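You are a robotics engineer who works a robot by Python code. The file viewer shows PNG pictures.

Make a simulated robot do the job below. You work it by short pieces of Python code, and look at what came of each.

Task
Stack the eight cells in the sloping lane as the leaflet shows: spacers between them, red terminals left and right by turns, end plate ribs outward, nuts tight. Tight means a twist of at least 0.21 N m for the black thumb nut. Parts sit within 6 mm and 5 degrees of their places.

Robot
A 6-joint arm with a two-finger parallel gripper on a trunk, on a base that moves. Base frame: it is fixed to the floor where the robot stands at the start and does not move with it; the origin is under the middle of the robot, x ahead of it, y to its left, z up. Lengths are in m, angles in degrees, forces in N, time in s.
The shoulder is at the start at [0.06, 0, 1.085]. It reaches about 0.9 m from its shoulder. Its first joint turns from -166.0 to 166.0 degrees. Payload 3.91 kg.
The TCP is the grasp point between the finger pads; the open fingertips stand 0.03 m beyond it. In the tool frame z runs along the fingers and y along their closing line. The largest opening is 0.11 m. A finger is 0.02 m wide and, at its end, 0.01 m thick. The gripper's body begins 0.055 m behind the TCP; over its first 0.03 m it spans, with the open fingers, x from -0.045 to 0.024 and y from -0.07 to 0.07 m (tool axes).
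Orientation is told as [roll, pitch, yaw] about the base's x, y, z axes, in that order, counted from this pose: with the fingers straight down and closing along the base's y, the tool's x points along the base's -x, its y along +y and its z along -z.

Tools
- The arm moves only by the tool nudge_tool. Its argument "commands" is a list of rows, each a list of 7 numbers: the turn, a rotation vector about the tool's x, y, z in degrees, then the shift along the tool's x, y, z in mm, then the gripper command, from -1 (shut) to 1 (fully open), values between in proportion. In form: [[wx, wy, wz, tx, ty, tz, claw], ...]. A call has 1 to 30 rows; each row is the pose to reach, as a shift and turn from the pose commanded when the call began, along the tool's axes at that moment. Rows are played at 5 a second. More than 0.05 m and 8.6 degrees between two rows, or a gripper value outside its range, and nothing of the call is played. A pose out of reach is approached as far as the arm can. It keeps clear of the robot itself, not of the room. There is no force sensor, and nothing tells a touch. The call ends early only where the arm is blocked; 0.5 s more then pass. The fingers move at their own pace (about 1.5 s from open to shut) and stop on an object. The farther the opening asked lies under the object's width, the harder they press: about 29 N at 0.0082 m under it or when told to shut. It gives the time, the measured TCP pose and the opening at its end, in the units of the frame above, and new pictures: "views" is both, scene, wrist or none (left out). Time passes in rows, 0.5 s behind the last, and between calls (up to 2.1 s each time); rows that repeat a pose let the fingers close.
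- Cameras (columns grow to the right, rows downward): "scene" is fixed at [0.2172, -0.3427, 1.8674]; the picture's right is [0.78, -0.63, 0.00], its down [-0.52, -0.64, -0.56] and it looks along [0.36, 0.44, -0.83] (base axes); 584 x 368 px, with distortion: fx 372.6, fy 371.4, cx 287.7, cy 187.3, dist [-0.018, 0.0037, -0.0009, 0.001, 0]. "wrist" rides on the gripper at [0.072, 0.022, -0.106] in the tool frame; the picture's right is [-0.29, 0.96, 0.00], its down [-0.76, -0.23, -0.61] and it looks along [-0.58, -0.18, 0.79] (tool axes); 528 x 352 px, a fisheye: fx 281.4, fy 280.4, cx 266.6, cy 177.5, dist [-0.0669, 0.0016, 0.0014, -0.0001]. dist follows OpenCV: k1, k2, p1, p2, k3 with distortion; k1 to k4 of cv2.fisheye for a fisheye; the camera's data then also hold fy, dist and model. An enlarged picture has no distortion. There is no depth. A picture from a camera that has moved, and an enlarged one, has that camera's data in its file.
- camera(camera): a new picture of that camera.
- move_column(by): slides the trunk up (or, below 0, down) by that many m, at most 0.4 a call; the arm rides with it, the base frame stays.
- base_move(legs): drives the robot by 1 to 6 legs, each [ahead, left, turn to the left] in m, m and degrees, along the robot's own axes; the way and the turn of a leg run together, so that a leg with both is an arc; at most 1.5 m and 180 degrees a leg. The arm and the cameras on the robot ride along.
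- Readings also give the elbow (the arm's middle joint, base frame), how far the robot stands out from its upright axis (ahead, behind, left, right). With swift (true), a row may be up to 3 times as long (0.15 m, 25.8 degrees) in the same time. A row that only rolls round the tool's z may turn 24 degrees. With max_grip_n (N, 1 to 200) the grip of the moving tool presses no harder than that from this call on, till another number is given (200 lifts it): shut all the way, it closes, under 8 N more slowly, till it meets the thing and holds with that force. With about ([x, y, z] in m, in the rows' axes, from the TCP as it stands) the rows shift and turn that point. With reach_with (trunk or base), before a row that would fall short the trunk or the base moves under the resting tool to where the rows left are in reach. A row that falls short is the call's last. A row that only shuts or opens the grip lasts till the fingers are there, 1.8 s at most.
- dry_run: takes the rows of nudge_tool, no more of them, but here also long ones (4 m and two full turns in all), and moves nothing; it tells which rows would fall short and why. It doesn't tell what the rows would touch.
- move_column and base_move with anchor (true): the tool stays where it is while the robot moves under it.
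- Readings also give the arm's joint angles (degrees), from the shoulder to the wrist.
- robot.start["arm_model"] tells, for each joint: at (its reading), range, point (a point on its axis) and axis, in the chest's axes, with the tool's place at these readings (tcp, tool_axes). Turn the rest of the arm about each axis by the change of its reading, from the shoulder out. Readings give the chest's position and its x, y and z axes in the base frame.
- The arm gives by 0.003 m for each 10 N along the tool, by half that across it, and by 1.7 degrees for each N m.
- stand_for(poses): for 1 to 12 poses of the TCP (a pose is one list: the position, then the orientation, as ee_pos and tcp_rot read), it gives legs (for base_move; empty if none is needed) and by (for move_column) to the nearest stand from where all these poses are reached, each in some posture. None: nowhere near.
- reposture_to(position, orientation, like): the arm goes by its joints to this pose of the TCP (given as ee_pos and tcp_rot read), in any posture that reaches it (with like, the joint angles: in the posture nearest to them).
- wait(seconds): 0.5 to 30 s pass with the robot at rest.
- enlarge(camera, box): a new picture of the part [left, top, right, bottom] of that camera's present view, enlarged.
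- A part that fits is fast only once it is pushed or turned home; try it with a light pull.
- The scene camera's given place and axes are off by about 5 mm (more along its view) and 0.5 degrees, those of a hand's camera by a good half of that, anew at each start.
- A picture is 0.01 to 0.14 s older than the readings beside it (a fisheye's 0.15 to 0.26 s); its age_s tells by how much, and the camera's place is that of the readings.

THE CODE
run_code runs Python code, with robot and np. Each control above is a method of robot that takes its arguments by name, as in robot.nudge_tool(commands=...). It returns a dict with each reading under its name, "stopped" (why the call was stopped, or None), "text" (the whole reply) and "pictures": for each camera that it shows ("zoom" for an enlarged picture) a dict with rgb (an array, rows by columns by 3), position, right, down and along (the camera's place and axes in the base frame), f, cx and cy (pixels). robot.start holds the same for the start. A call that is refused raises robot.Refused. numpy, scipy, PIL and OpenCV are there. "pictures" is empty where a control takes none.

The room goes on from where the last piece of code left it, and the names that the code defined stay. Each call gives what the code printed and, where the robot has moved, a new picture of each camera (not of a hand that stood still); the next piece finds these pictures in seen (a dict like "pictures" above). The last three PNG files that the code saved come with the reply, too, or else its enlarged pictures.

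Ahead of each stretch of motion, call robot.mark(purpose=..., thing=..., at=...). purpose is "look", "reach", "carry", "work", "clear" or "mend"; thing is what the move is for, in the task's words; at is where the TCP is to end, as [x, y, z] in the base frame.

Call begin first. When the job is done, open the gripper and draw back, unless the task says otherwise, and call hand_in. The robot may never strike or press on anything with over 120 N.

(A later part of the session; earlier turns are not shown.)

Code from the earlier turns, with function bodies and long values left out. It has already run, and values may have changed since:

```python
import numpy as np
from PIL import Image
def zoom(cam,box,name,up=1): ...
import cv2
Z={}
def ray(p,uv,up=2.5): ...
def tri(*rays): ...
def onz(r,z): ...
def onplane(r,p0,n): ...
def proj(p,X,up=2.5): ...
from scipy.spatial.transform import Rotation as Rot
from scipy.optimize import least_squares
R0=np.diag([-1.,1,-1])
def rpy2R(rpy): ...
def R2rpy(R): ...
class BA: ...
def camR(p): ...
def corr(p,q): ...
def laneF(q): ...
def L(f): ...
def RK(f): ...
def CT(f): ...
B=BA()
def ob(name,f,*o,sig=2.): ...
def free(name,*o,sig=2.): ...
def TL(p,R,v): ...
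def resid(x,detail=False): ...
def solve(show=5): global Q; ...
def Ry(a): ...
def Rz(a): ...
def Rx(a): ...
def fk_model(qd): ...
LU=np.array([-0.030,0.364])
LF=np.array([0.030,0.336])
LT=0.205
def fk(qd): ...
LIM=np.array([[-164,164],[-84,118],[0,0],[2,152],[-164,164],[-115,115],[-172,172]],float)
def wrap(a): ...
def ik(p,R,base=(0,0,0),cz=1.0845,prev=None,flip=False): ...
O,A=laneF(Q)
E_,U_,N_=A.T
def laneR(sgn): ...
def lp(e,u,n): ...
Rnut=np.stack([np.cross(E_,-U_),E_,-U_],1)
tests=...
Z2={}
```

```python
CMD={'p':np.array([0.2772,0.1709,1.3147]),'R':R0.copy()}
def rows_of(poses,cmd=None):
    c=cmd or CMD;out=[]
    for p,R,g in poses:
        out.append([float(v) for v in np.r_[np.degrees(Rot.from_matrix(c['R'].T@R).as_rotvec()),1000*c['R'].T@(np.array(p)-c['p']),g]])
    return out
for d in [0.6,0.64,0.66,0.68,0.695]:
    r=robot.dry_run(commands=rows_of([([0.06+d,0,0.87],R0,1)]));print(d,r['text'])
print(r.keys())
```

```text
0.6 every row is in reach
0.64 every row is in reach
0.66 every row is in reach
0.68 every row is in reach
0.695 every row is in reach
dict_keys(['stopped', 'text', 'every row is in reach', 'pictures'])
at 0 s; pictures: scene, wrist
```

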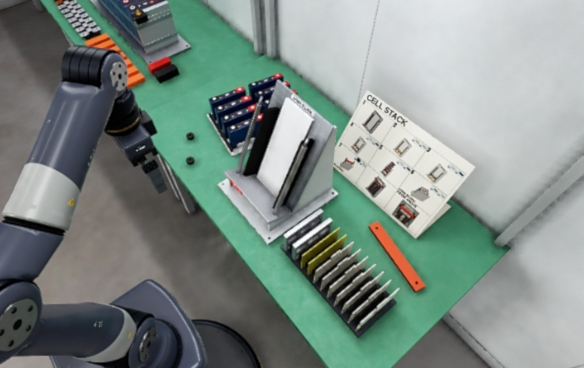

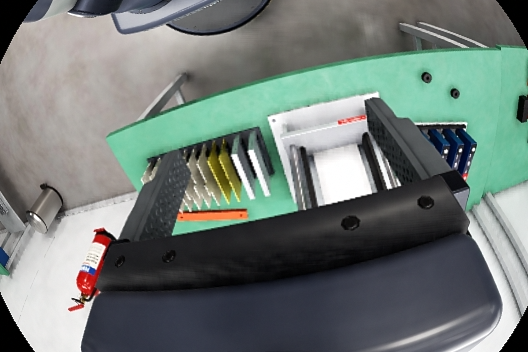

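```python
def PR(v):  # x,y,z,yaw,pitch(about tool x),[tilt about tool y]
    R=Rz(v[3])@R0@Rx(v[4])
    return np.array(v[:3],float),R
def V(p,yaw,pitch,w): return np.r_[p,yaw,pitch,w]
def claw(w): return float(np.clip(w/0.055-1,-1,1))
def traj(wps,speeds,win=0.6,wrate=38.,dt=0.2):
    """wps: list of V; speeds: m/s per segment (or ('t',secs))"""
    h=0.01;S=[np.array(wps[0],float)]
    for a,b,s in zip(wps[:-1],wps[1:],speeds):
        a=np.array(a,float);b=np.array(b,float)
        if isinstance(s,tuple): T=s[1]
        else: T=max(np.linalg.norm(b[:3]-a[:3])/s,np.hypot(b[3]-a[3],b[4]-a[4])/wrate,h)
        n=max(1,int(np.ceil(T/h)))
        S+=[a+(b-a)*k/n for k in range(1,n+1)]
    S=np.array(S);m=int(win/h)//2*2+1
    k=np.hanning(m+2)[1:-1];k/=k.sum()
    Sp=np.vstack([np.repeat(S[:1],m-1,0),S,np.repeat(S[-1:],m-1,0)])
    F=np.stack([np.convolve(Sp[:,j],k,'valid') for j in range(S.shape[1])],1)
    T=(len(F)-1)*h; n=int(np.ceil(T/dt-0.3))
    ts=np.arange(1,n+1)/n*T
    return [np.array([np.interp(t,np.arange(len(F))*h,F[:,j]) for j in range(F.shape[1])]) for t in ts]
def toposes(vs): return [(*PR(v),claw(v[5])) for v in vs]
def boxpts(lo,hi,step=0.008):
    ax=[np.linspace(a,b,max(2,int(np.ceil((b-a)/step))+1)) for a,b in zip(lo,hi)]
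    G=np.stack(np.meshgrid(*ax,indexing='ij'),-1).reshape(-1,3)
    on=((np.abs(G-lo)<1e-9)|(np.abs(G-hi)<1e-9)).any(1);return G[on]
def grip_pts(w):
    f=np.vstack([boxpts((-.01,w/2,.003),(.01,w/2+.01,.03),.005),boxpts((-.01,w/2,-.055),(.01,w/2+.014,.003),.006)])
    return {'fingers':np.vstack([f,f*[1,-1,1]]),'body':np.vstack([boxpts((-.045,-.07,-.085),(.024,.07,-.055),.01),boxpts((-.06,-.055,-.15),(.05,.055,-.085),.012),boxpts((.05,0,-.13),(.09,.045,-.09),.012)])}
def sdbox(X,c,R,h):
    d=np.abs((X-c)@R)-h
    return np.linalg.norm(np.maximum(d,0),axis=1)+np.minimum(d.max(1),0)
def env(stack_u=0.):
    O,A=laneF(Q);E={}
    def lb(n,lo,hi): lo=np.array(lo);hi=np.array(hi);E[n]=(O+A@((lo+hi)/2),A,(hi-lo)/2)
    lb('foot',(-.125,-.012,-.02),(.125,0,Q['fn']));lb('back',(-.13,0,-.025),(.13,Q['bl'],-.01));lb('floor',(-.06,0,-.01),(.06,Q['wl'],0))
    for s in (1,-1):
        lb('rail%d'%s,(s*.083-.007,0,-.01),(s*.083+.007,Q['gl'],Q['gn']));lb('rod%d'%s,(s*Q['rw']-.008,0,Q['rn']-.008),(s*Q['rw']+.008,Q['rl'],Q['rn']+.008))
    if stack_u>0: lb('stack',(-.074,0,0),(.074,stack_u,.101));lb('tabs',(-.018,0,0),(.018,stack_u,.116))
    tz=Q['RO'][2]-.104
    E['table']=(np.array([.8,.5,tz-.015]),np.eye(3),np.array([.39,.9,.015]))
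    E['gusset']=(np.array([.72,O[1],tz+.12]),np.eye(3),np.array([.05,.13,.12]))
    Rr=Rz(Q['ryaw']);E['rack']=(Q['RO']+Rr@[0,-.158,-.04],Rr,np.array([.074,.167,.058]))
    Rc=Rz(Q['cyaw']);E['cells']=(Q['CO']+Rc@[Q['cq']/2,-1.5*Q['cp'],-.05],Rc,np.array([.16,.102,.05]))
    return E
def check(poses,base,cz=1.0845,part=None,stack_u=0.,prev=None,skip=(),verbose=True,E=None):
    E=E or env(stack_u);mins={};qs=[]
    for i,(p,R,g) in enumerate(poses):
        qq,D=ik(p,R,base,cz,prev)
        if qq is None: print('row',i,'out of reach',D);return
        prev=qq;qs.append(qq)
        G=grip_pts((g+1)*.055)
        if part is not None: G['part']=part
        G={k:(v@R.T+p,0) for k,v in G.items()}
        _,_,el,W=fk(qq);Rb=Rz(base[2]);b=np.array([base[0],base[1],cz])
        el=Rb@el+b;W=Rb@W+b
        G['arm']=(np.linspace(el,W,15),.06)
        for k,(X,r) in G.items():
            for n,bx in E.items():
                if n in skip: continue
                d=sdbox(X,*bx).min()-r
                if d<mins.get((k,n),(.03,))[0]: mins[(k,n)]=(d,i)
    qs=np.array(qs)
    if verbose:
        print('rows',len(poses),'qmin',qs.min(0).round(0),'qmax',qs.max(0).round(0),'dqmax',np.abs(np.diff(qs,axis=0)).max(0).round(0) if len(qs)>1 else '')
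        if (qs<LIM[:,0]-1e-6).any() or (qs>LIM[:,1]+1e-6).any(): print('  JOINT LIMIT')
        print('  near:',{a+'/'+b:(round(1000*d,1),i) for (a,b),(d,i) in mins.items()})
    return qs
def partpts(t,depth,h=.098): return boxpts((-.074,-t/2,.03-depth),(.074,t/2,.03-depth+h),.005)
def laneV(sgn,e,u,n,tilt,w):
    """TCP in lane coordinates; sgn=+1: tool x to the left; tilt: front raised by that many degrees"""
    O,A=laneF(Q)
    return V(O+A@np.array([e,u,n]),Q['lyaw']-90*sgn,-sgn*(90-Q['slope']-tilt),w)
B0=(0.15,0.5,0)
g=Q['RO']+[0,0,.03-.02];ry=Q['ryaw']
pre=laneV(1,0,.05,.19,8,0)
vs=traj([V(g,ry,0,0),V(g+[0,0,.04],ry,0,0),V(g+[-.02,0,.11],ry,0,0),V([.50,.13,1.01],-45,-20,0),pre],[.1,.2,.22,.22])
qs=check(toposes(vs),B0,part=partpts(.0135,.02));print(qs[::2].round(0))
```

```text
rows 21 qmin [ 49.  35.   0.  54.   0.  50. -78.] qmax [ 72.  65.   0. 128. 102.  73. -24.] dqmax [ 2.  4.  0.  6. 14.  4. 12.]
  near: {'fingers/rack': (np.float64(-19.0), 0), 'body/back': (np.float64(23.2), 0), 'body/rod-1': (np.float64(17.9), 2), 'body/gusset': (np.float64(18.2), 0), 'part/table': (np.float64(7.2), 0), 'part/rack': (np.float64(-15.8), 3), 'part/rod-1': (np.float64(7.2), 14), 'part/rail-1': (np.float64(28.1), 15), 'part/foot': (np.float64(27.5), 17)}
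[[ 49.  65.   0.  54.   0.  61. -48.]
 [ 49.  62.   0.  54.   0.  63. -48.]
 [ 50.  56.   0.  56.   0.  69. -48.]
 [ 52.  51.   0.  60.   4.  72. -41.]
 [ 55.  46.   0.  68.  11.  72. -33.]
 [ 59.  41.   0.  77.  18.  70. -26.]
 [ 62.  37.   0.  87.  29.  64. -25.]
 [ 66.  35.   0.  99.  45.  56. -31.]
 [ 69.  35.   0. 112.  67.  50. -46.]
 [ 72.  40.   0. 124.  94.  52. -70.]
 [ 72.  42.   0. 128. 102.  55. -78.]]
at 0 s; pictures: none, as the robot has not moved
```

```python
LOG=[]
def rd(r,show=True):
    global LAST
    LAST=r;LOG.append({k:v for k,v in r.items() if k not in('pictures','text')})
    if show: print('t',r.get('time_s'),'p',r['ee_pos'],'rpy',r['tcp_rot'],'w',r['width'],'q',r['joint angles'],'base',r['robot x, y, heading'],'chest',r['chest position'],'stopped',r['stopped'])
    return r
robot.mark(purpose='reach',thing='first end plate',at=[0.604,0.053,0.867])
r=rd(robot.base_move(legs=[[0.19,0.54,0]]));print(r['text'])
w=robot.camera(camera='wrist')['pictures']['wrist']
p1=np.array(r['ee_pos']);R1=rpy2R(r['tcp_rot'])
print('cam in tool',R1.T@(w['position']-p1),R1.T@w['right'],R1.T@w['down'],R1.T@w['along'])
```

```text
t 3.5 p [0.4691, 0.7098, 1.3148] rpy [-0.1, 0.0, -0.2] w 0.1101 q [-38.2, -3.7, 0.0, 76.0, 0.0, 107.7, 38.2] base [0.1937, 0.5387, 0.0] chest [0.1912, 0.5391, 1.0852] stopped None
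time_s: 3.5
ee_pos: [0.4691, 0.7098, 1.3148]
tcp_rot: [-0.1, 0.0, -0.2]
width: 0.1101
joint angles: [-38.2, -3.7, 0.0, 76.0, 0.0, 107.7, 38.2]
elbow: [0.2065, 0.5067, 1.4477]
trunk travel left (down, up): [-0.525, 0.065]
robot x, y, heading: [0.1937, 0.5387, 0.0]
stands out: [0.331, 0.296, 0.296, 0.296]
chest position: [0.1912, 0.5391, 1.0852]
chest axes: [[1.0, -0.0032, 0.0], [0.0032, 1.0, -0.0007], [0.0, 0.0007, 1.0]]
cam in tool [ 0.072   0.0207 -0.1069] [-0.29    0.957   0.0004] [-0.7593 -0.2298 -0.6087] [-0.5825 -0.1769  0.7934]
at 3 s; pictures: scene, wrist
```

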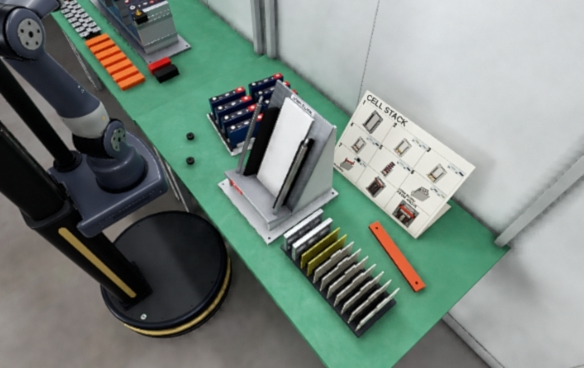

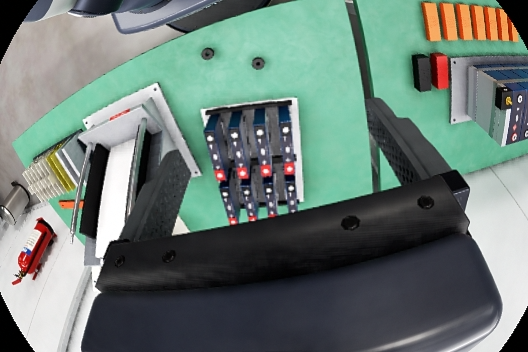

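```python
print({a:b for a,b in w.items() if a!='rgb'});print({a:b for a,b in seen['wrist'].items() if a!='rgb'})
def wz(name,box,grp,fn,up=2.5):
    p=zoom('wrist',box,fn,up);p['cam']='w';p['grp']=grp;Z[name]=p
    if grp+'_t' not in B.par: B.P(grp+'_t',[0,0,0],0.0005);B.P(grp+'_r',[0,0,0],0.08)
    return p
wz('w1_cells',[195,100,315,225],'g1','a.png')
wz('w1_lane',[65,85,195,250],'g1','b.png')
wz('w1_nuts',[150,35,275,130],'g1','c.png')
```

```text
{'position': array([0.3972, 0.7309, 1.4217]), 'right': array([ 0.2933,  0.956 , -0.0021]), 'down': array([ 0.7585, -0.2314,  0.6091]), 'along': array([ 0.5819, -0.1803, -0.7931]), 'f': 281.4, 'cx': 266.6, 'cy': 177.5, 'fy': 280.4, 'dist': array([-0.0669,  0.0016,  0.0014, -0.0001]), 'model': 'fisheye', 'age_s': 0.232}
{'position': array([0.3972, 0.7309, 1.4217]), 'right': array([ 0.2933,  0.956 , -0.0021]), 'down': array([ 0.7585, -0.2314,  0.6091]), 'along': array([ 0.5819, -0.1803, -0.7931]), 'f': 281.4, 'cx': 266.6, 'cy': 177.5, 'fy': 280.4, 'dist': array([-0.0669,  0.0016,  0.0014, -0.0001]), 'model': 'fisheye', 'age_s': 0.232}
at 3 s; pictures: a.png, b.png, c.png
```

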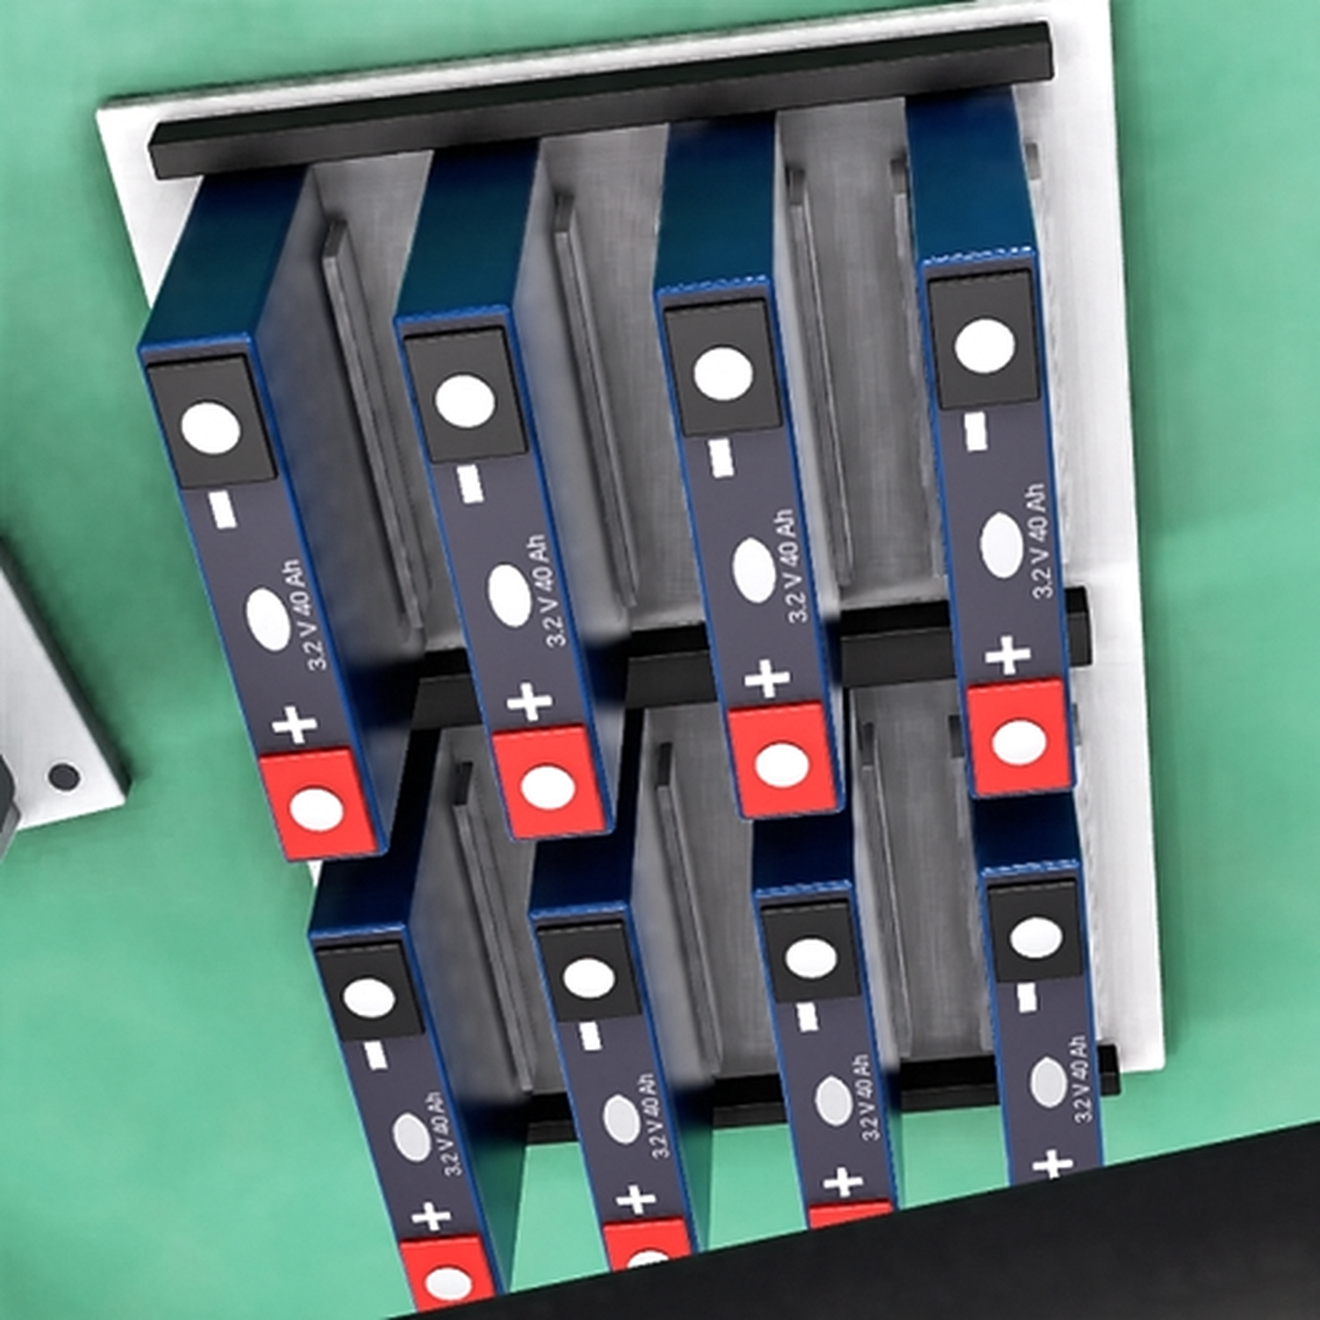

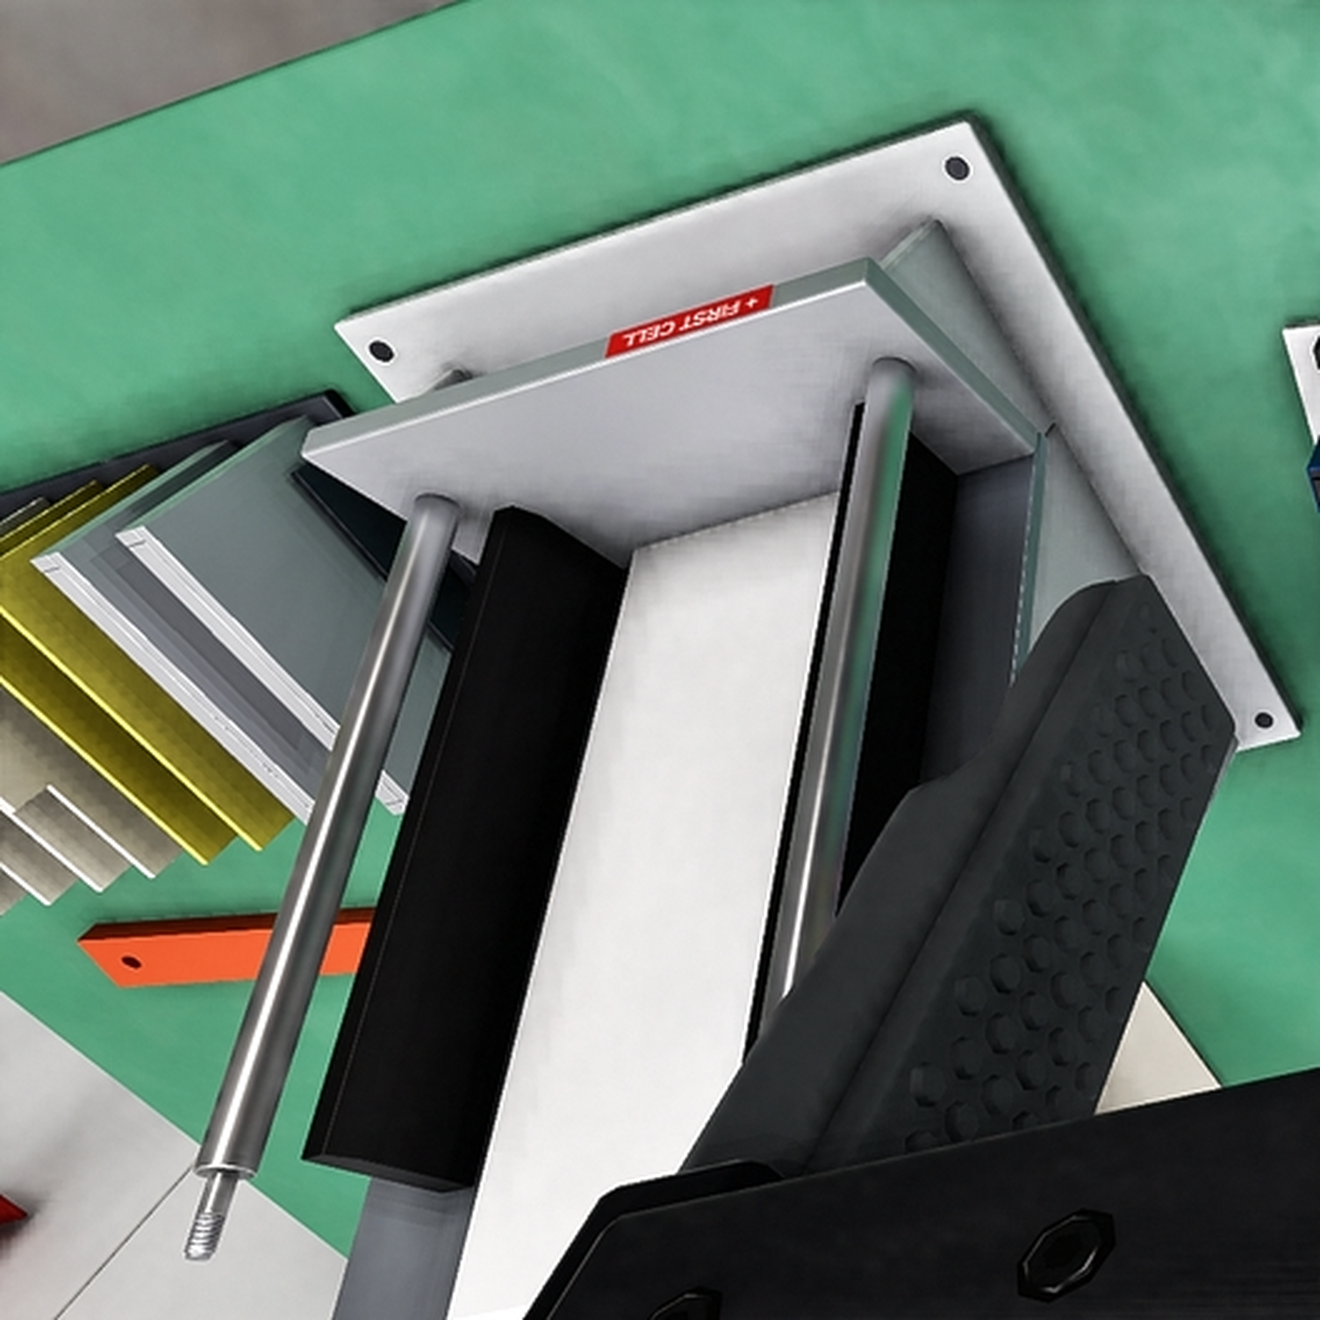

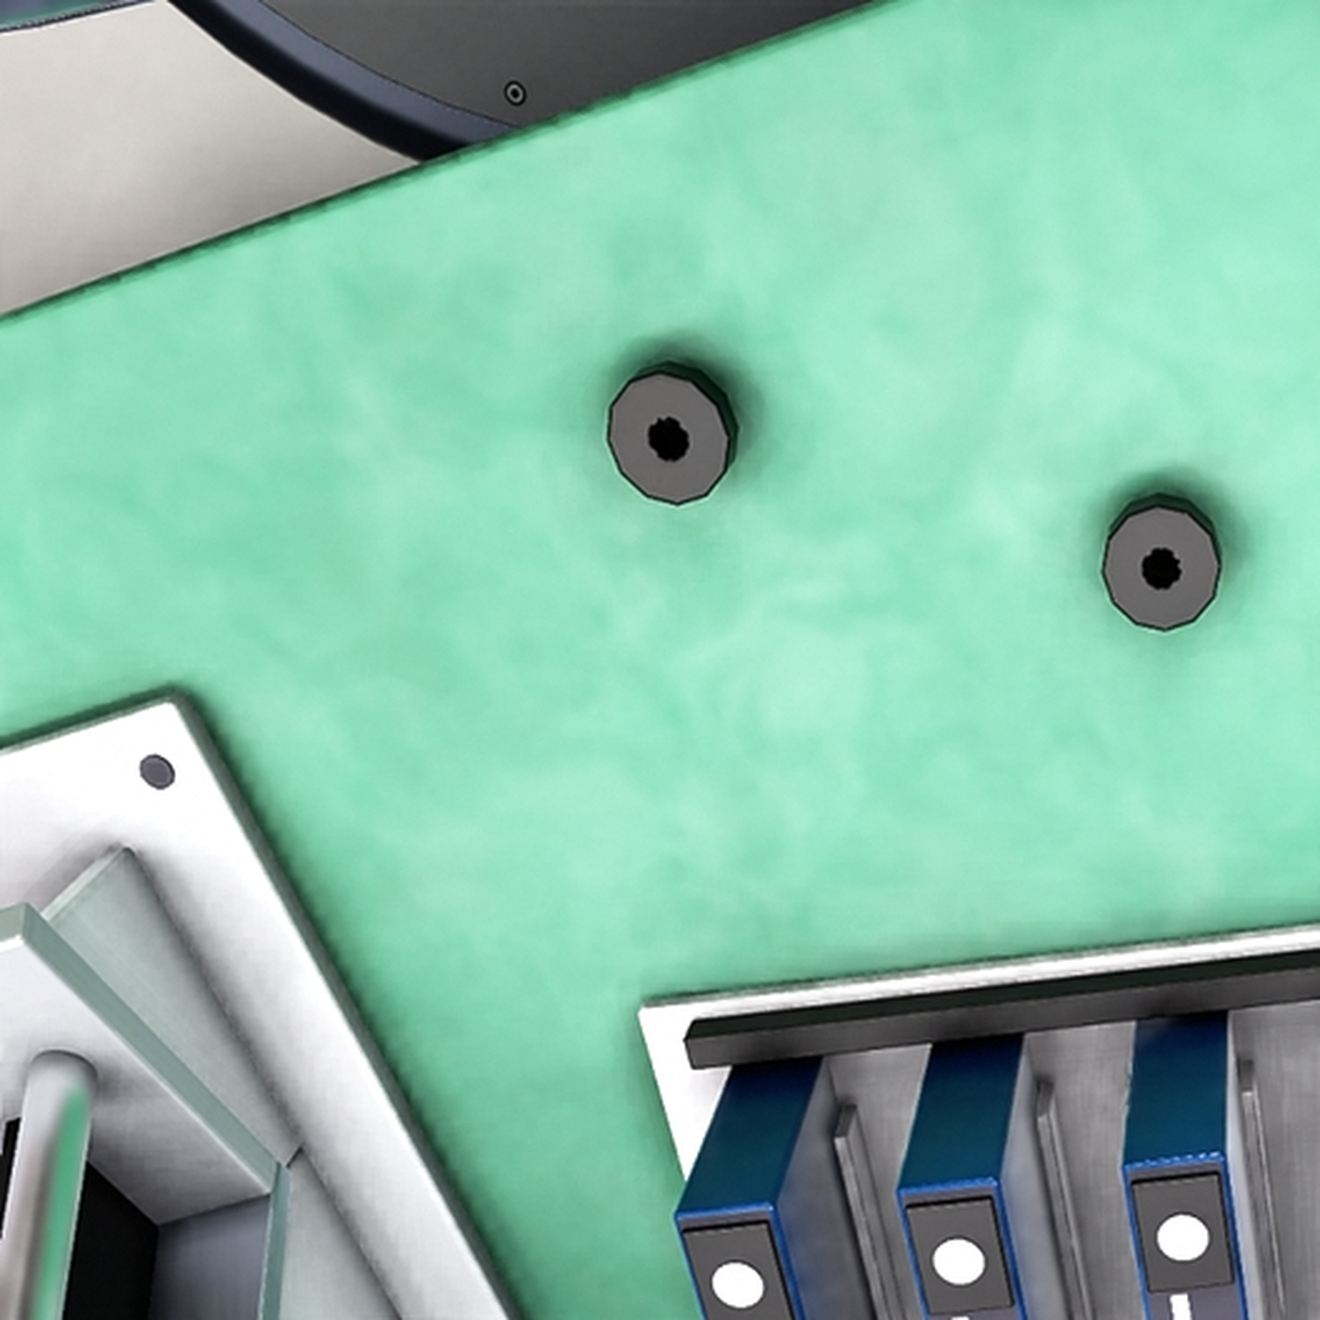

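```python
def refine_disc(name,uv,rad=45,dark=False,up=2.5):
    im=cv2.resize(Z[name]['rgb'],None,fx=up,fy=up,interpolation=cv2.INTER_CUBIC).astype(float).min(2)
    x,y=int(uv[0]),int(uv[1]);s=im[max(0,y-rad):y+rad+1,max(0,x-rad):x+rad+1]
    if dark: s=255-s
    c=s[y-max(0,y-rad),x-max(0,x-rad)];th=(c+np.percentile(s,25))/2
    n,lab=cv2.connectedComponents((s>th).astype(np.uint8));m=lab==lab[y-max(0,y-rad),x-max(0,x-rad)]
    yy,xx=np.nonzero(m);return (xx.mean()+max(0,x-rad),yy.mean()+max(0,y-rad))
cw={'c1neg':(210,427),'c2neg':(465,400),'c3neg':(723,373),'c4neg':(984,345),'c1pos':(316,809),'c2pos':(547,787),'c3pos':(782,765),'c4pos':(1019,742),'c5neg':(369,997),'c6neg':(589,977),'c7neg':(811,957),'c8neg':(1036,937),'c5pos':(448,1284)}
ob('c5neg',CT(lambda q:(q['cq']-q['ct'],-3*q['cp'],0)));ob('c5pos',CT(lambda q:(q['cq']+q['ct'],-3*q['cp'],0)))
for k,uv in cw.items():
    u2=refine_disc('w1_cells',uv);ob(k,None,('w1_cells',u2),sig=1.)
for i,(nm,im,uv,s) in enumerate(B.obs):
    if nm[0]=='c' and nm[2:] in('neg','pos') and im!='w1_cells' and not(nm=='c4pos' and im=='w_cells') and nm!='c6neg' and nm!='c1pos':
        u2=np.array(refine_disc(im,uv,70 if im=='rodL' else 30))
        if np.linalg.norm(u2-uv)<3: B.obs[i]=(nm,im,u2,1.5 if im=='rodL' else 1.)
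        else: print('kept',nm,im,u2,uv)
ob('nut1',None,('w1_nuts',(668,439)),('wfR',(721,150)));ob('nut2',None,('w1_nuts',(1161,568)),('wfR',(1026,243)))
ob('screwFR',None,('w1_lane',(380,350)),sig=1.5)
free('screwFL',('w1_lane',(956,168)),('w1_nuts',(157,772)),('lane_mid',(212,319)),('lane_lo',(368,315)),sig=1.5)
B.extra.append(lambda q:[(q['screwFL'][2]-q['screwFR'][2])/0.0001])
ob('footFR',None,('w1_lane',(301,456)),sig=3);ob('footFL',None,('w1_lane',(864,279)),sig=3)
ob('footBL',L(lambda q:(q['fw'],0,q['bn'])),('w1_lane',(1032,453)),('w1_nuts',(268,1196)),sig=3)
ob('whiteBR',None,('w1_lane',(635,550)))
ob('rodRs',None,('w1_lane',(225,1169)));ob('rodRt',None,('w1_lane',(198,1255)))
ob('gRto',None,('w1_lane',(303,1157)));ob('gRtib',None,('w1_lane',(447,1192)),sig=4)
ob('gRbo',None,('w1_lane',(497,510)));ob('gRbc',None,('w1_lane',(512,506)),sig=3)
ob('gLbob',L(lambda q:(q['go'],0,q['bn'])),('w1_lane',(957,475)),('w1_nuts',(158,1225)),sig=3)
ob('barh2',None,('w1_lane',(131,962)),('wfL',(1018,822)))
ob('ep1nl',None,('w1_lane',(141,525)));ob('ep1nr',None,('w1_lane',(116,537)));ob('ep2nr',None,('w1_lane',(32,561)));ob('ep2nl',None,('w1_lane',(57,551)));ob('ep1fr',None,('w1_lane',(394,814)))
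ob('y1f',None,('w1_lane',(258,849)),sig=3);ob('y2f',None,('w1_lane',(205,864)),sig=3);ob('s1f',None,('w1_lane',(152,877)),sig=3)
sd=solve()
for k in Q: print(k,np.round(Q[k],4),'+-',np.round(sd[k],4))
```

```text
cost 51.21621288691785 393
  res footFR lane_mid [-1.  -5.1]
  res rodRb lane_mid [-2.5  5.3]
  res rodRb w_lane [-0.8 -7.8]
  res gLti rodL [ 5.7 -1.6]
  res gRtib w1_lane [24.7 -7.2]
s_t [-0.0013 -0.0019  0.0057] +- [0.0027 0.0027 0.0032]
s_r [-0.2737  0.0296  0.1371] +- [0.0556 0.0848 0.094 ]
w_t [-0.0016  0.0002 -0.0001] +- [0.0027 0.0026 0.0027]
w_r [ 0.0905  0.071  -0.0794] +- [0.0964 0.0826 0.0994]
g0_t [-0.     -0.0001  0.0001] +- [0.0005 0.0005 0.0005]
g0_r [ 0.0246 -0.0331 -0.0007] +- [0.0633 0.0677 0.0594]
O [0.6115 0.2531 0.8117] +- [0.0028 0.0027 0.0031]
slope 24.1587 +- 0.0969
lyaw -0.7969 +- 0.12
fw 0.1239 +- 0.0004
fn 0.0934 +- 0.0006
ww 0.06 +- 0.0003
wl 0.3181 +- 0.0009
bn -0.0097 +- 0.0005
bl 0.3392 +- 0.001
rw 0.1051 +- 0.0003
rn 0.0515 +- 0.0005
rl 0.2981 +- 0.0008
rs 0.2712 +- 0.0007
gi 0.0752 +- 0.0002
go 0.0885 +- 0.0002
gc 0.0804 +- 0.0003
gn 0.0413 +- 0.0004
gn2 0.0317 +- 0.0005
gl 0.2673 +- 0.0007
RO [0.6019 0.053  0.8616] +- [0.0027 0.0027 0.0031]
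ryaw -0.7317 +- 0.1151
pw 0.0737 +- 0.0002
pt 0.0132 +- 0.0003
ph 0.0967 +- 0.0009
tabw 0.0177 +- 0.0004
tabh 0.0181 +- 0.0007
ry [-0.042  -0.0799 -0.1098 -0.1397] +- [0.0003 0.0004 0.0005 0.0004]
rp 0.03 +- 0.0001
CO [0.7415 0.675  0.8667] +- [0.0029 0.0028 0.003 ]
cyaw -10.082 +- 0.1047
cp 0.0581 +- 0.0001
cq 0.1701 +- 0.0004
ct 0.054 +- 0.0001
nutz 0.7761 +- 0.0031
barz 0.7706 +- 0.0033
nut1 [0.4811 0.5574] +- [0.0028 0.0028]
nut2 [0.5441 0.6626] +- [0.0028 0.0028]
barh1 [ 0.8095 -0.0786] +- [0.003 0.003]
barh2 [ 0.7652 -0.284 ] +- [0.0031 0.0031]
screwFR [0.5125 0.1173 0.7701] +- [0.0027 0.0027 0.0031]
g1_t [ 0.      0.     -0.0001] +- [0.0005 0.0005 0.0005]
g1_r [-0.022   0.0396  0.0082] +- [0.0632 0.0678 0.0596]
screwFL [0.5162 0.3913 0.7701] +- [0.0027 0.0027 0.0031]
at 3 s; pictures: none, as the robot has not moved
```

```python
wz('w1_fL',[155,140,205,190],'g1','a.png',2.5)
wz('w1_fR',[355,88,405,138],'g1','b.png',2.5)
for f in ['a.png','b.png']:
    im=np.array(Image.open(f)).astype(float)/255
    Image.fromarray((im**0.6*255).astype(np.uint8)).save(f)
```

```text
at 3 s; pictures: a.png, b.png
```

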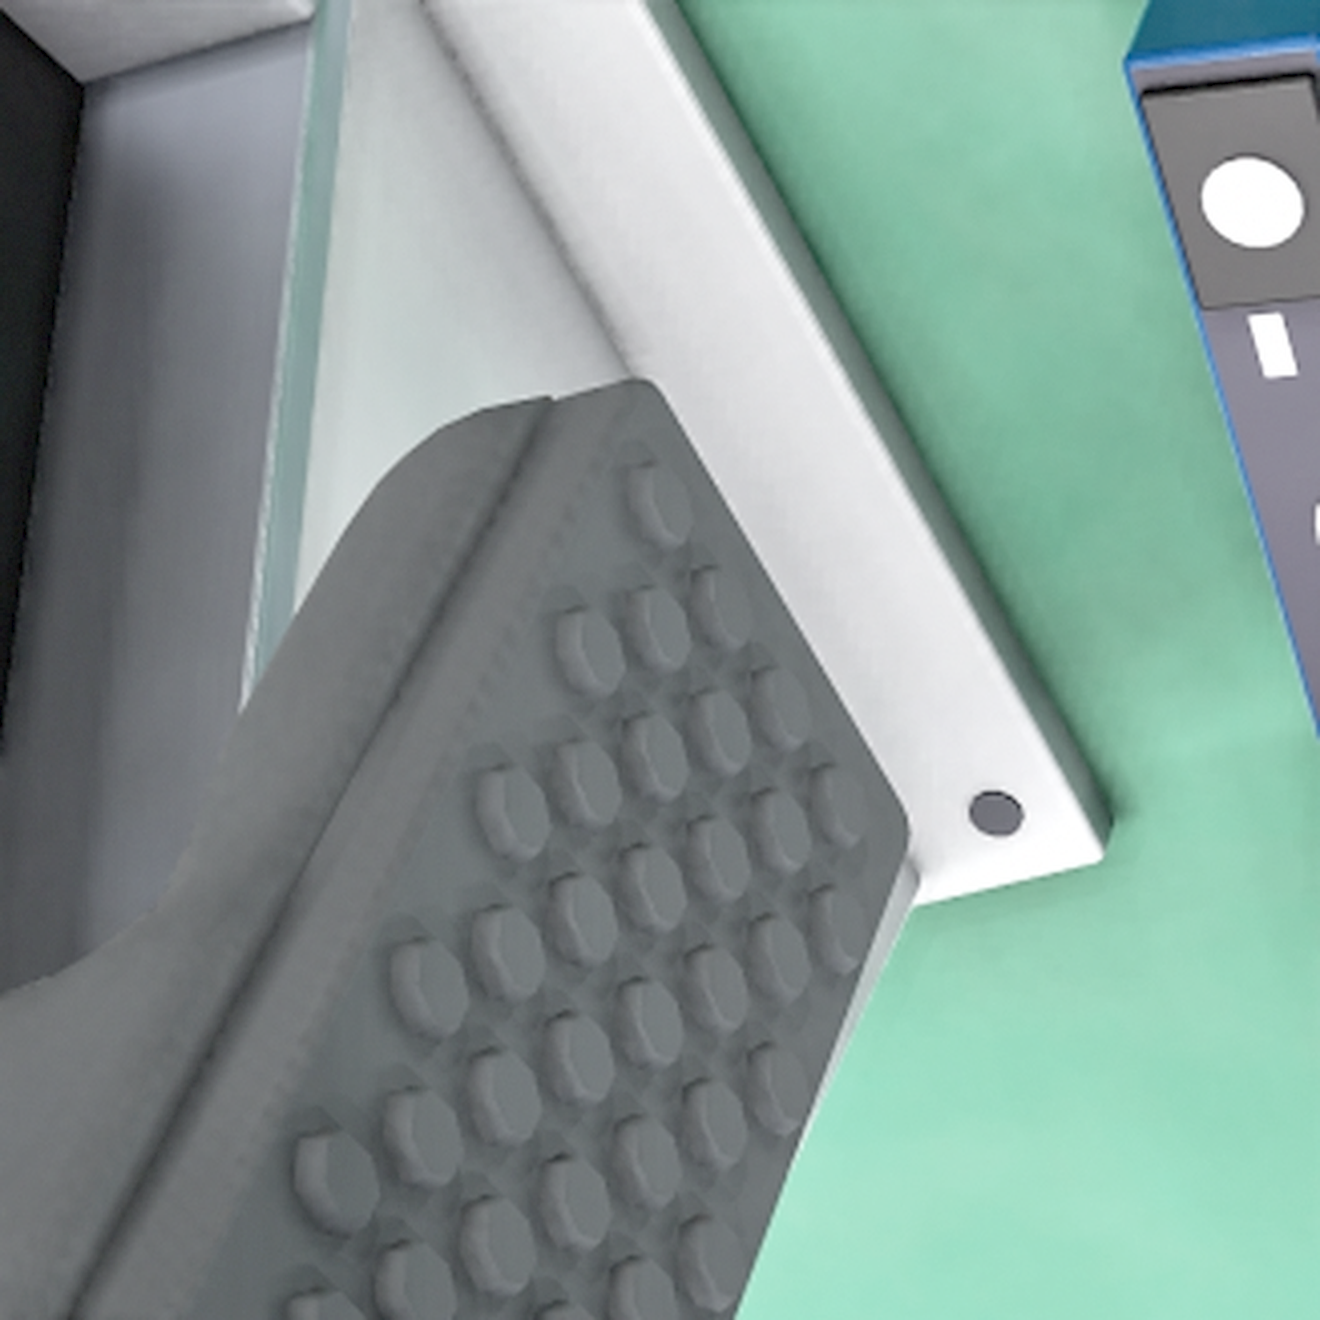

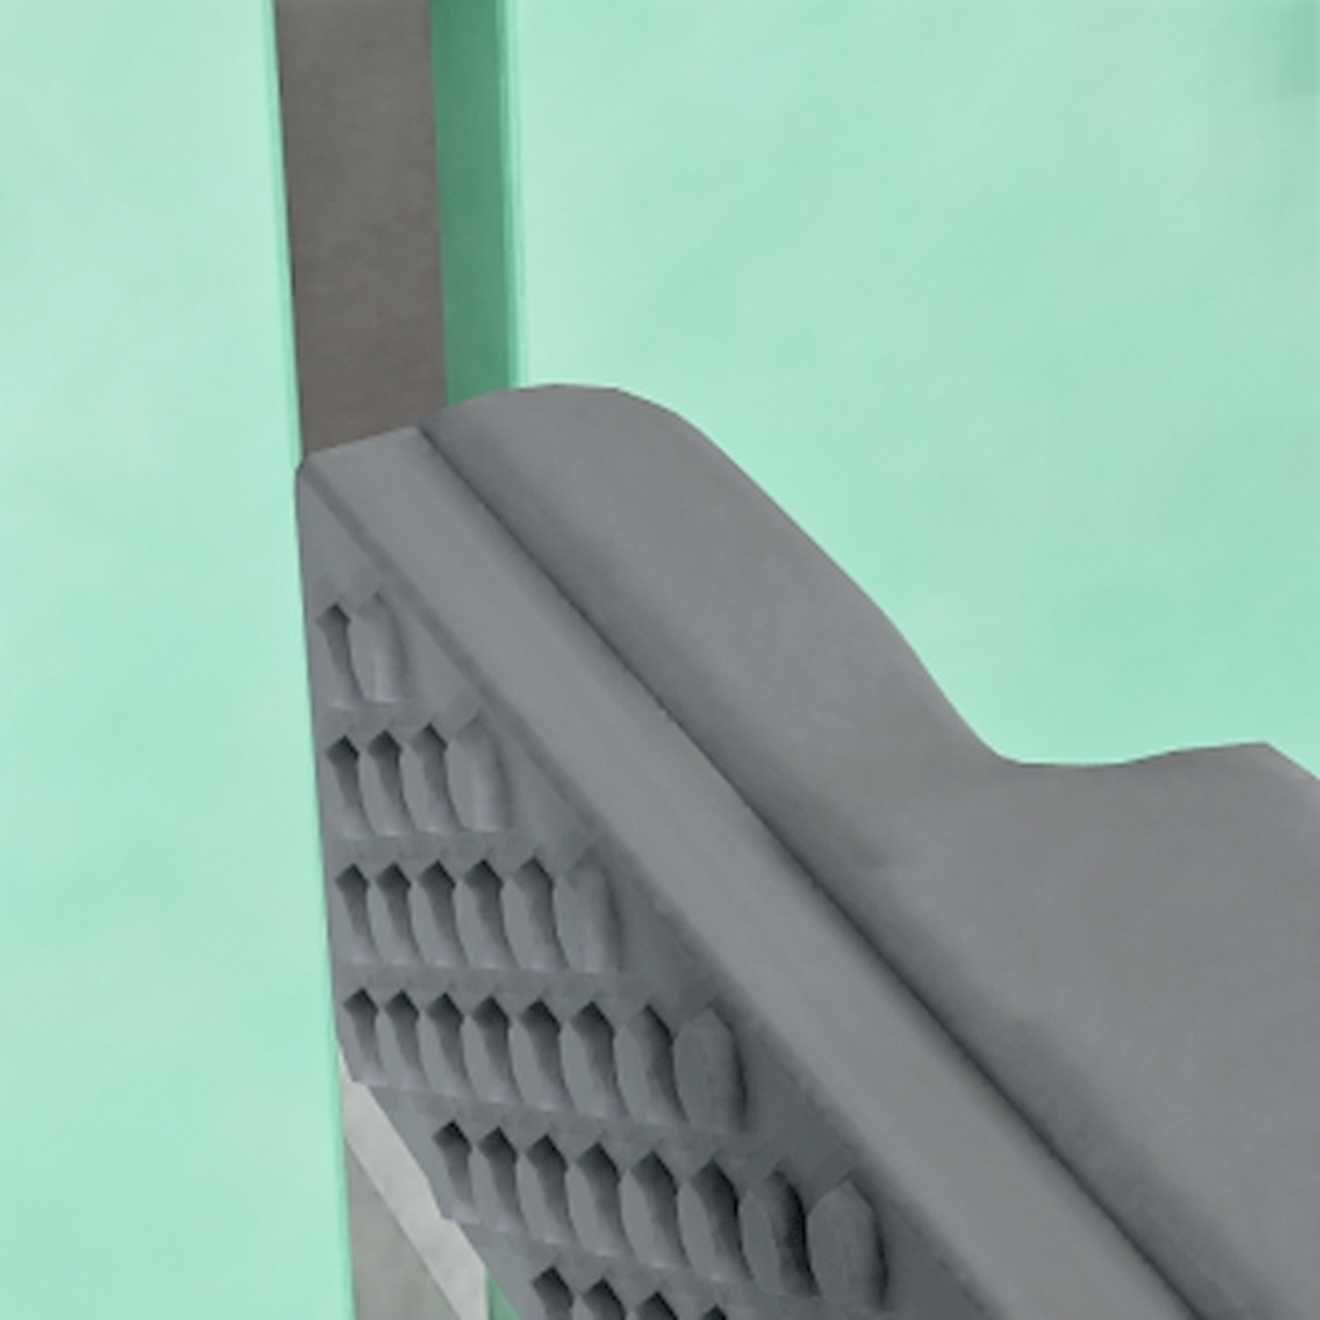

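```python
al=-np.array([0.072,0.022,0]);MNT_p=np.array([0.0718,0.0217,-0.1063])
a_=np.array([-0.5818,-0.1778,0.7937]);r_=np.array([-0.2899,0.957,0.0]);a_/=np.linalg.norm(a_);r_-=a_*(r_@a_);r_/=np.linalg.norm(r_)
MNT_R=np.stack([r_,np.cross(a_,r_),a_],1);print(MNT_R.T)
def toolcam(p):
    o=dict(p);o.update(position=MNT_p.copy(),right=MNT_R[:,0],down=MNT_R[:,1],along=MNT_R[:,2],grp=None);return o
Z['t_fL']=toolcam(Z['w1_fL']);Z['t_fR']=toolcam(Z['w1_fR'])
fo=[('t_fL',(648,374),1,-1),('t_fL',(915,828),-1,-1),('t_fR',(292,465),1,1),('t_fR',(342,1060),-1,1)]
for dl in [0,0.0007]:
    def f(x):
        q=dict(Q);q['w_t']=x[:3]
        return np.concatenate([proj(corr(Z[im],q),np.array([sx*x[3],sy*(.055+dl),.03]))[0]-uv for im,uv,sx,sy in fo])
    s=least_squares(f,[0,0,0,.01],x_scale=1e-3);print(dl,s.x,s.fun.round(1),'cam',MNT_p+MNT_R@s.x[:3])
```

```text
[[-0.2908  0.9568  0.0012]
 [-0.7596 -0.2301 -0.6083]
 [-0.5818 -0.1778  0.7937]]
0 [-0.003  -0.001  -0.0017  0.0097] [ 0.5  1.3  1.7  7.4  2.  -1.4 -4.2 -6.3] cam [ 0.0744  0.0193 -0.1071]
0.0007 [-0.0031 -0.0007 -0.0037  0.0098] [ 0.5  1.3  1.7  7.4  2.  -1.4 -4.2 -6.3] cam [ 0.0754  0.0196 -0.1088]
at 3 s; pictures: none, as the robot has not moved
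```

```python
r_=np.array([-0.022,0.072,0.0]);r_=np.array([-0.2901,0.957,0]);r_/=np.linalg.norm(r_)
a_=np.array([-0.5818,-0.1770,0.7937]);a_-=r_*(a_@r_);a_/=np.linalg.norm(a_)
MNT_R=np.stack([r_,np.cross(a_,r_),a_],1)
Z['t_fL']=toolcam(Z['w1_fL']);Z['t_fR']=toolcam(Z['w1_fR'])
B.P('fx',0.0098,0.0005);B.P('fd',0.0004,0.0003);B.P('fz',0.03,0.0005)
for im,uv,sx,sy in fo:
    ob('tip%d%d'%(sx,sy),lambda q,sx=sx,sy=sy:np.array([sx*q['fx'],sy*(.055+q['fd']),q['fz']]),(im,uv),sig=6)
B.obs[:]=[o for o in B.obs if not(o[0]=='gRtib' and o[1]=='w1_lane')]
sd=solve(8)
for k in ['s_t','s_r','w_t','w_r','O','slope','lyaw','RO','ryaw','CO','cyaw','fx','fd','fz']: print(k,np.round(Q[k],4),'+-',np.round(sd[k],4))
# commanded pose after the base move
BASE=(0.1915,0.539,0.1)
def fuse(r,w=None):
    """pose estimate from the TCP reading, the joints with the chest, and the hand camera's place"""
    ps=[np.array(r['ee_pos'])];Rs=[rpy2R(r['tcp_rot'])]
    if w is not None:
        Rt=camR(w)@MNT_R.T;ps.append(w['position']-Rt@MNT_p);Rs.append(Rt)
    Rc=np.array(r['chest axes']).T;pj,Rj=fk(r['joint angles'])[:2]
    pj=np.array(r['chest position'])+Rc@(pj+[0,-0.0006,0.0002]);Rj=Rc@Rj
    return ps,Rs,pj,Rj
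for r_,w_ in [(robot.start,robot.start['pictures']['wrist']),(LAST,w)]:
    ps,Rs,pj,Rj=fuse(r_,w_);print(ps,pj,[R2rpy(x) for x in Rs],R2rpy(Rj))
```

```text
cost 42.52749769943928 402
s_t [-0.002  -0.001   0.0035] +- [0.0018 0.0014 0.002 ]
s_r [-0.2775 -0.0114  0.0956] +- [0.0547 0.0775 0.0778]
w_t [-0.0033 -0.0009 -0.0026] +- [0.0003 0.0004 0.0009]
w_r [ 0.0827  0.0867 -0.1416] +- [0.0956 0.0775 0.0703]
O [0.6089 0.2524 0.8131] +- [0.0012 0.0008 0.0017]
slope 24.1901 +- 0.0961
lyaw -0.7306 +- 0.0999
RO [0.5995 0.0522 0.8631] +- [0.0012 0.001  0.0017]
ryaw -0.6793 +- 0.0984
CO [0.7384 0.6743 0.8681] +- [0.0013 0.0008 0.0016]
cyaw -10.0296 +- 0.0857
fx 0.0098 +- 0.0001
fd 0.0003 +- 0.0003
fz 0.03 +- 0.0005
[array([0.2766, 0.1707, 1.3146]), array([0.2775, 0.1702, 1.3147])] [0.2777 0.1715 1.315 ] [array([ 0.1, -0.1,  0. ]), array([-0.0818, -0.0322,  0.0171])] [ 0.0216 -0.0787  0.    ]
[array([0.4691, 0.7098, 1.3148]), array([0.469 , 0.7087, 1.3155])] [0.4685 0.7083 1.3152] [array([-0.1,  0. , -0.2]), array([-0.1352, -0.0308, -0.1932])] [-0.0401 -0.0001 -0.1833]
at 3 s; pictures: none, as the robot has not moved
```

```python
def meanpose(ps,Rs): return np.mean(ps,0),Rot.from_matrix(np.array(Rs)).mean().as_matrix()
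def measured(r):
    w=r.get('pictures',{}).get('wrist')
    ps,Rs,pj,Rj=fuse(r,w);return meanpose(ps+[pj],Rs+[Rj])
def toV(p,R,w,ref=None):
    x=R[:,0];yaw=np.degrees(np.arctan2(-x[1],-x[0]))
    if ref is not None: yaw=ref+wrap(yaw-ref)
    M_=(Rz(yaw)@R0).T@R;return V(p,yaw,np.degrees(np.arctan2(M_[2,1],M_[1,1])),w)
CMD={'p':np.array([0.4689,0.7089,1.3151]),'R':rpy2R([-0.04,-0.03,-0.19]),'n':3}
CUR=toV(CMD['p'],CMD['R'],0.11);CZ=1.085
def base_of(r):
    c=r['chest position'];a=r['chest axes'][0];return (c[0],c[1],np.degrees(np.arctan2(a[1],a[0]))),c[2]
def run(vs,free=True,views='both',show=True,**kw):
    """play V rows (or poses); free: the tool ends touching nothing, so the readings refine the commanded pose"""
    global CUR,BASE,CZ
    poses=vs if isinstance(vs[0],tuple) else toposes(vs)
    assert len(poses)<=30,len(poses)
    r=robot.nudge_tool(commands=rows_of(poses),views=views,**kw);rd(r,False)
    CMD['p'],CMD['R']=np.array(poses[-1][0]),poses[-1][1]
    if not isinstance(vs[0],tuple): CUR=np.array(vs[-1])
    p,R=measured(r);dp=p-CMD['p'];dr=Rot.from_matrix(R@CMD['R'].T).as_rotvec()
    BASE,CZ=base_of(r)
    if show: print('t',r['time_s'],'p',p,'err mm',(1000*dp).round(1),'deg',np.degrees(dr).round(2),'w',r['width'],'q',r['joint angles'],'cz',CZ,'stopped',r['stopped'])
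    if r['stopped']: print(r['text'])
    elif free:
        CMD['n']=min(CMD['n']+3,9);k=3/CMD['n']
        CMD['p']=CMD['p']+k*dp;CMD['R']=Rot.from_rotvec(k*dr).as_matrix()@CMD['R']
    return r
def plan(vs,**kw):
    qs=check(toposes(vs),BASE,CZ,prev=np.array(LAST['joint angles'],float),**kw)
    if len(vs)<=30: print('  dry:',robot.dry_run(commands=rows_of(toposes(vs)))['text'])
    return qs
ry=Q['ryaw'];hov=V(Q['RO']+[0,0,.075],ry,0,.026)
vs=traj([CUR,V([.50,.27,1.13],ry,0,.05),V(Q['RO']+[-.01,0.005,.14],ry,0,.026),hov],[.24,.24,.15])
plan(vs)
```

```text
rows 21 qmin [-37. -12.   0.  53.  -0.  68. -54.] qmax [ 55.  59.   0.  99.   0. 108.  38.] dqmax [11.  7.  0.  8.  0.  4. 11.]
  near: {'body/rod-1': (np.float64(13.5), 17), 'body/gusset': (np.float64(24.7), 20), 'fingers/rack': (np.float64(27.0), 20)}
  dry: every row is in reach
at 3 s; pictures: scene, wrist
```

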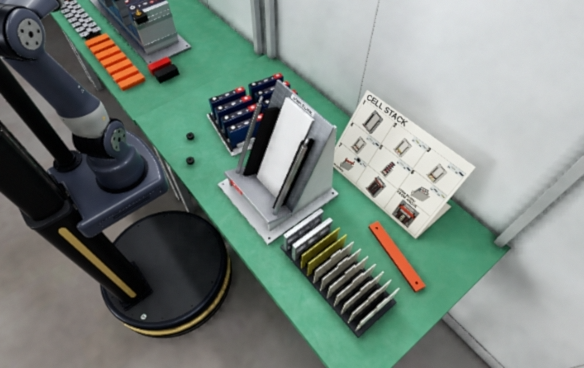

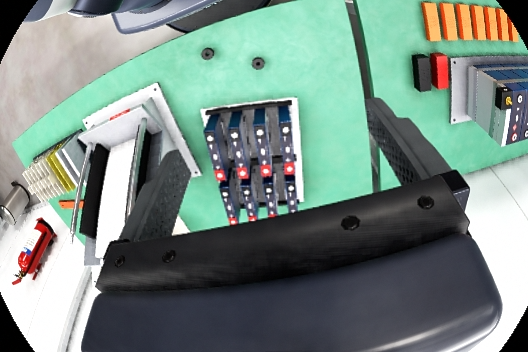

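```python
vs=traj([CUR,V([.49,.27,1.13],ry,0,.05),V(Q['RO']+[-.035,0.005,.13],ry,0,.026),hov],[.24,.24,.15])
plan(vs)
robot.mark(purpose='reach',thing='first end plate',at=[float(v) for v in Q['RO']+[0,0,.01]])
r=run(vs)
```

```text
rows 21 qmin [-38. -13.   0.  53.  -0.  68. -56.] qmax [ 57.  59.   0.  99.   0. 108.  38.] dqmax [11.  7.  0.  8.  0.  4. 11.]
  near: {'body/rod-1': (np.float64(16.0), 18), 'fingers/rack': (np.float64(27.0), 20), 'body/gusset': (np.float64(24.7), 20)}
  dry: every row is in reach
t 8.6 p [0.5984 0.0512 0.938 ] err mm [-1.  -1.  -0.1] deg [0.19 0.17 0.19] w 0.0258 q [54.3, 59.2, 0.0, 52.7, -0.1, 68.3, -53.9] cz 1.0842 stopped None
at 9 s; pictures: scene, wrist
```

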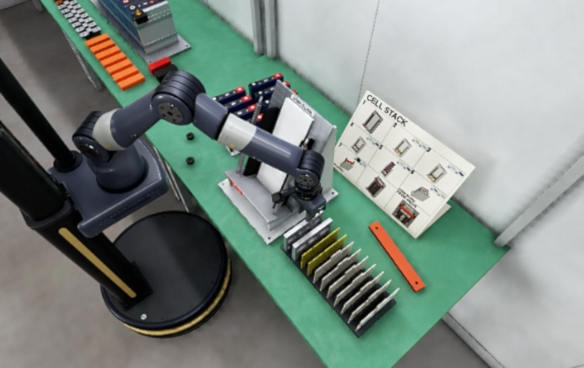

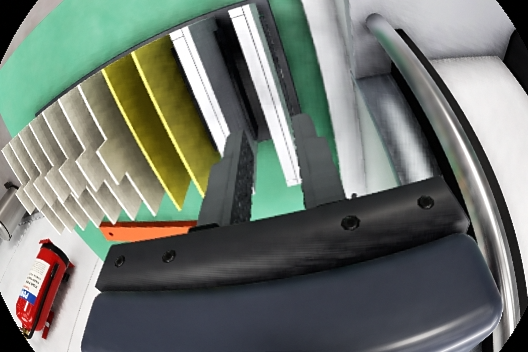

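```python
def overlay(name,fn,segs=(),pts_=(),up=2.5,gamma=1.,cam=None):
    p=cam or corr(Z[name],Q)
    im=cv2.resize(Z[name]['rgb'],None,fx=up,fy=up,interpolation=cv2.INTER_CUBIC)
    if gamma!=1: im=((im/255.)**gamma*255).astype(np.uint8)
    im=np.ascontiguousarray(im)
    for a,b in segs:
        X=np.linspace(a,b,20);X=X[(X-p['position'])@p['along']>0.02]
        if len(X)<2: continue
        uv=proj(p,X,up)
        cv2.polylines(im,[np.round(uv*16).astype(np.int32)],False,(255,0,255),1,cv2.LINE_AA,4)
    for X in pts_:
        if (X-p['position'])@p['along']<0.02: continue
        uv=proj(p,X,up)[0]
        if abs(uv).max()<5000: cv2.circle(im,tuple(np.round(uv*16).astype(int)),5*16,(255,0,255),1,cv2.LINE_AA,4)
    Image.fromarray(im).save(fn)
def allpts(): return [f(Q) for k,f in B.pts.items() if not k.startswith('tip')]
def wz(name,box,grp,fn,up=2.5,ov=True):
    p=zoom('wrist',box,fn,up);p['cam']='w';p['grp']=grp;Z[name]=p
    if grp+'_t' not in B.par:
        B.P(grp+'_t',[0,0,0],0.0005);B.P(grp+'_r',[0,0,0],0.08);Q[grp+'_t']=np.zeros(3);Q[grp+'_r']=np.zeros(3)
    if ov: overlay(name,fn,pts_=allpts(),up=up)
    return p
def sz(name,box,fn,up=2.5,ov=True):
    p=zoom('scene',box,fn,up);p['cam']='s';Z[name]=p
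    if ov: overlay(name,fn,pts_=allpts(),up=up)
    return p
wz('w2_ep',[150,0,340,200],'g2','a.png')
wz('w2_sp',[20,40,200,240],'g2','b.png')
wz('w2_lane',[320,0,510,190],'g2','c.png')
print(fuse(LAST,LAST['pictures']['wrist'])[0],fuse(LAST)[2],[R2rpy(x) for x in fuse(LAST,LAST['pictures']['wrist'])[1]],R2rpy(fuse(LAST)[3]),LAST['chest axes'])
```

```text
[array([0.5982, 0.0523, 0.9385]), array([0.5986, 0.0518, 0.9377])] [0.5985 0.0495 0.9378] [array([ 0.2,  0.1, -0.4]), array([ 0.211 ,  0.2021, -0.5301])] [ 0.1468  0.2275 -0.5402] [[1.0, -0.0031, -0.0006], [0.0031, 1.0, 0.0007], [0.0006, -0.0007, 1.0]]
at 9 s; pictures: a.png, b.png, c.png
```

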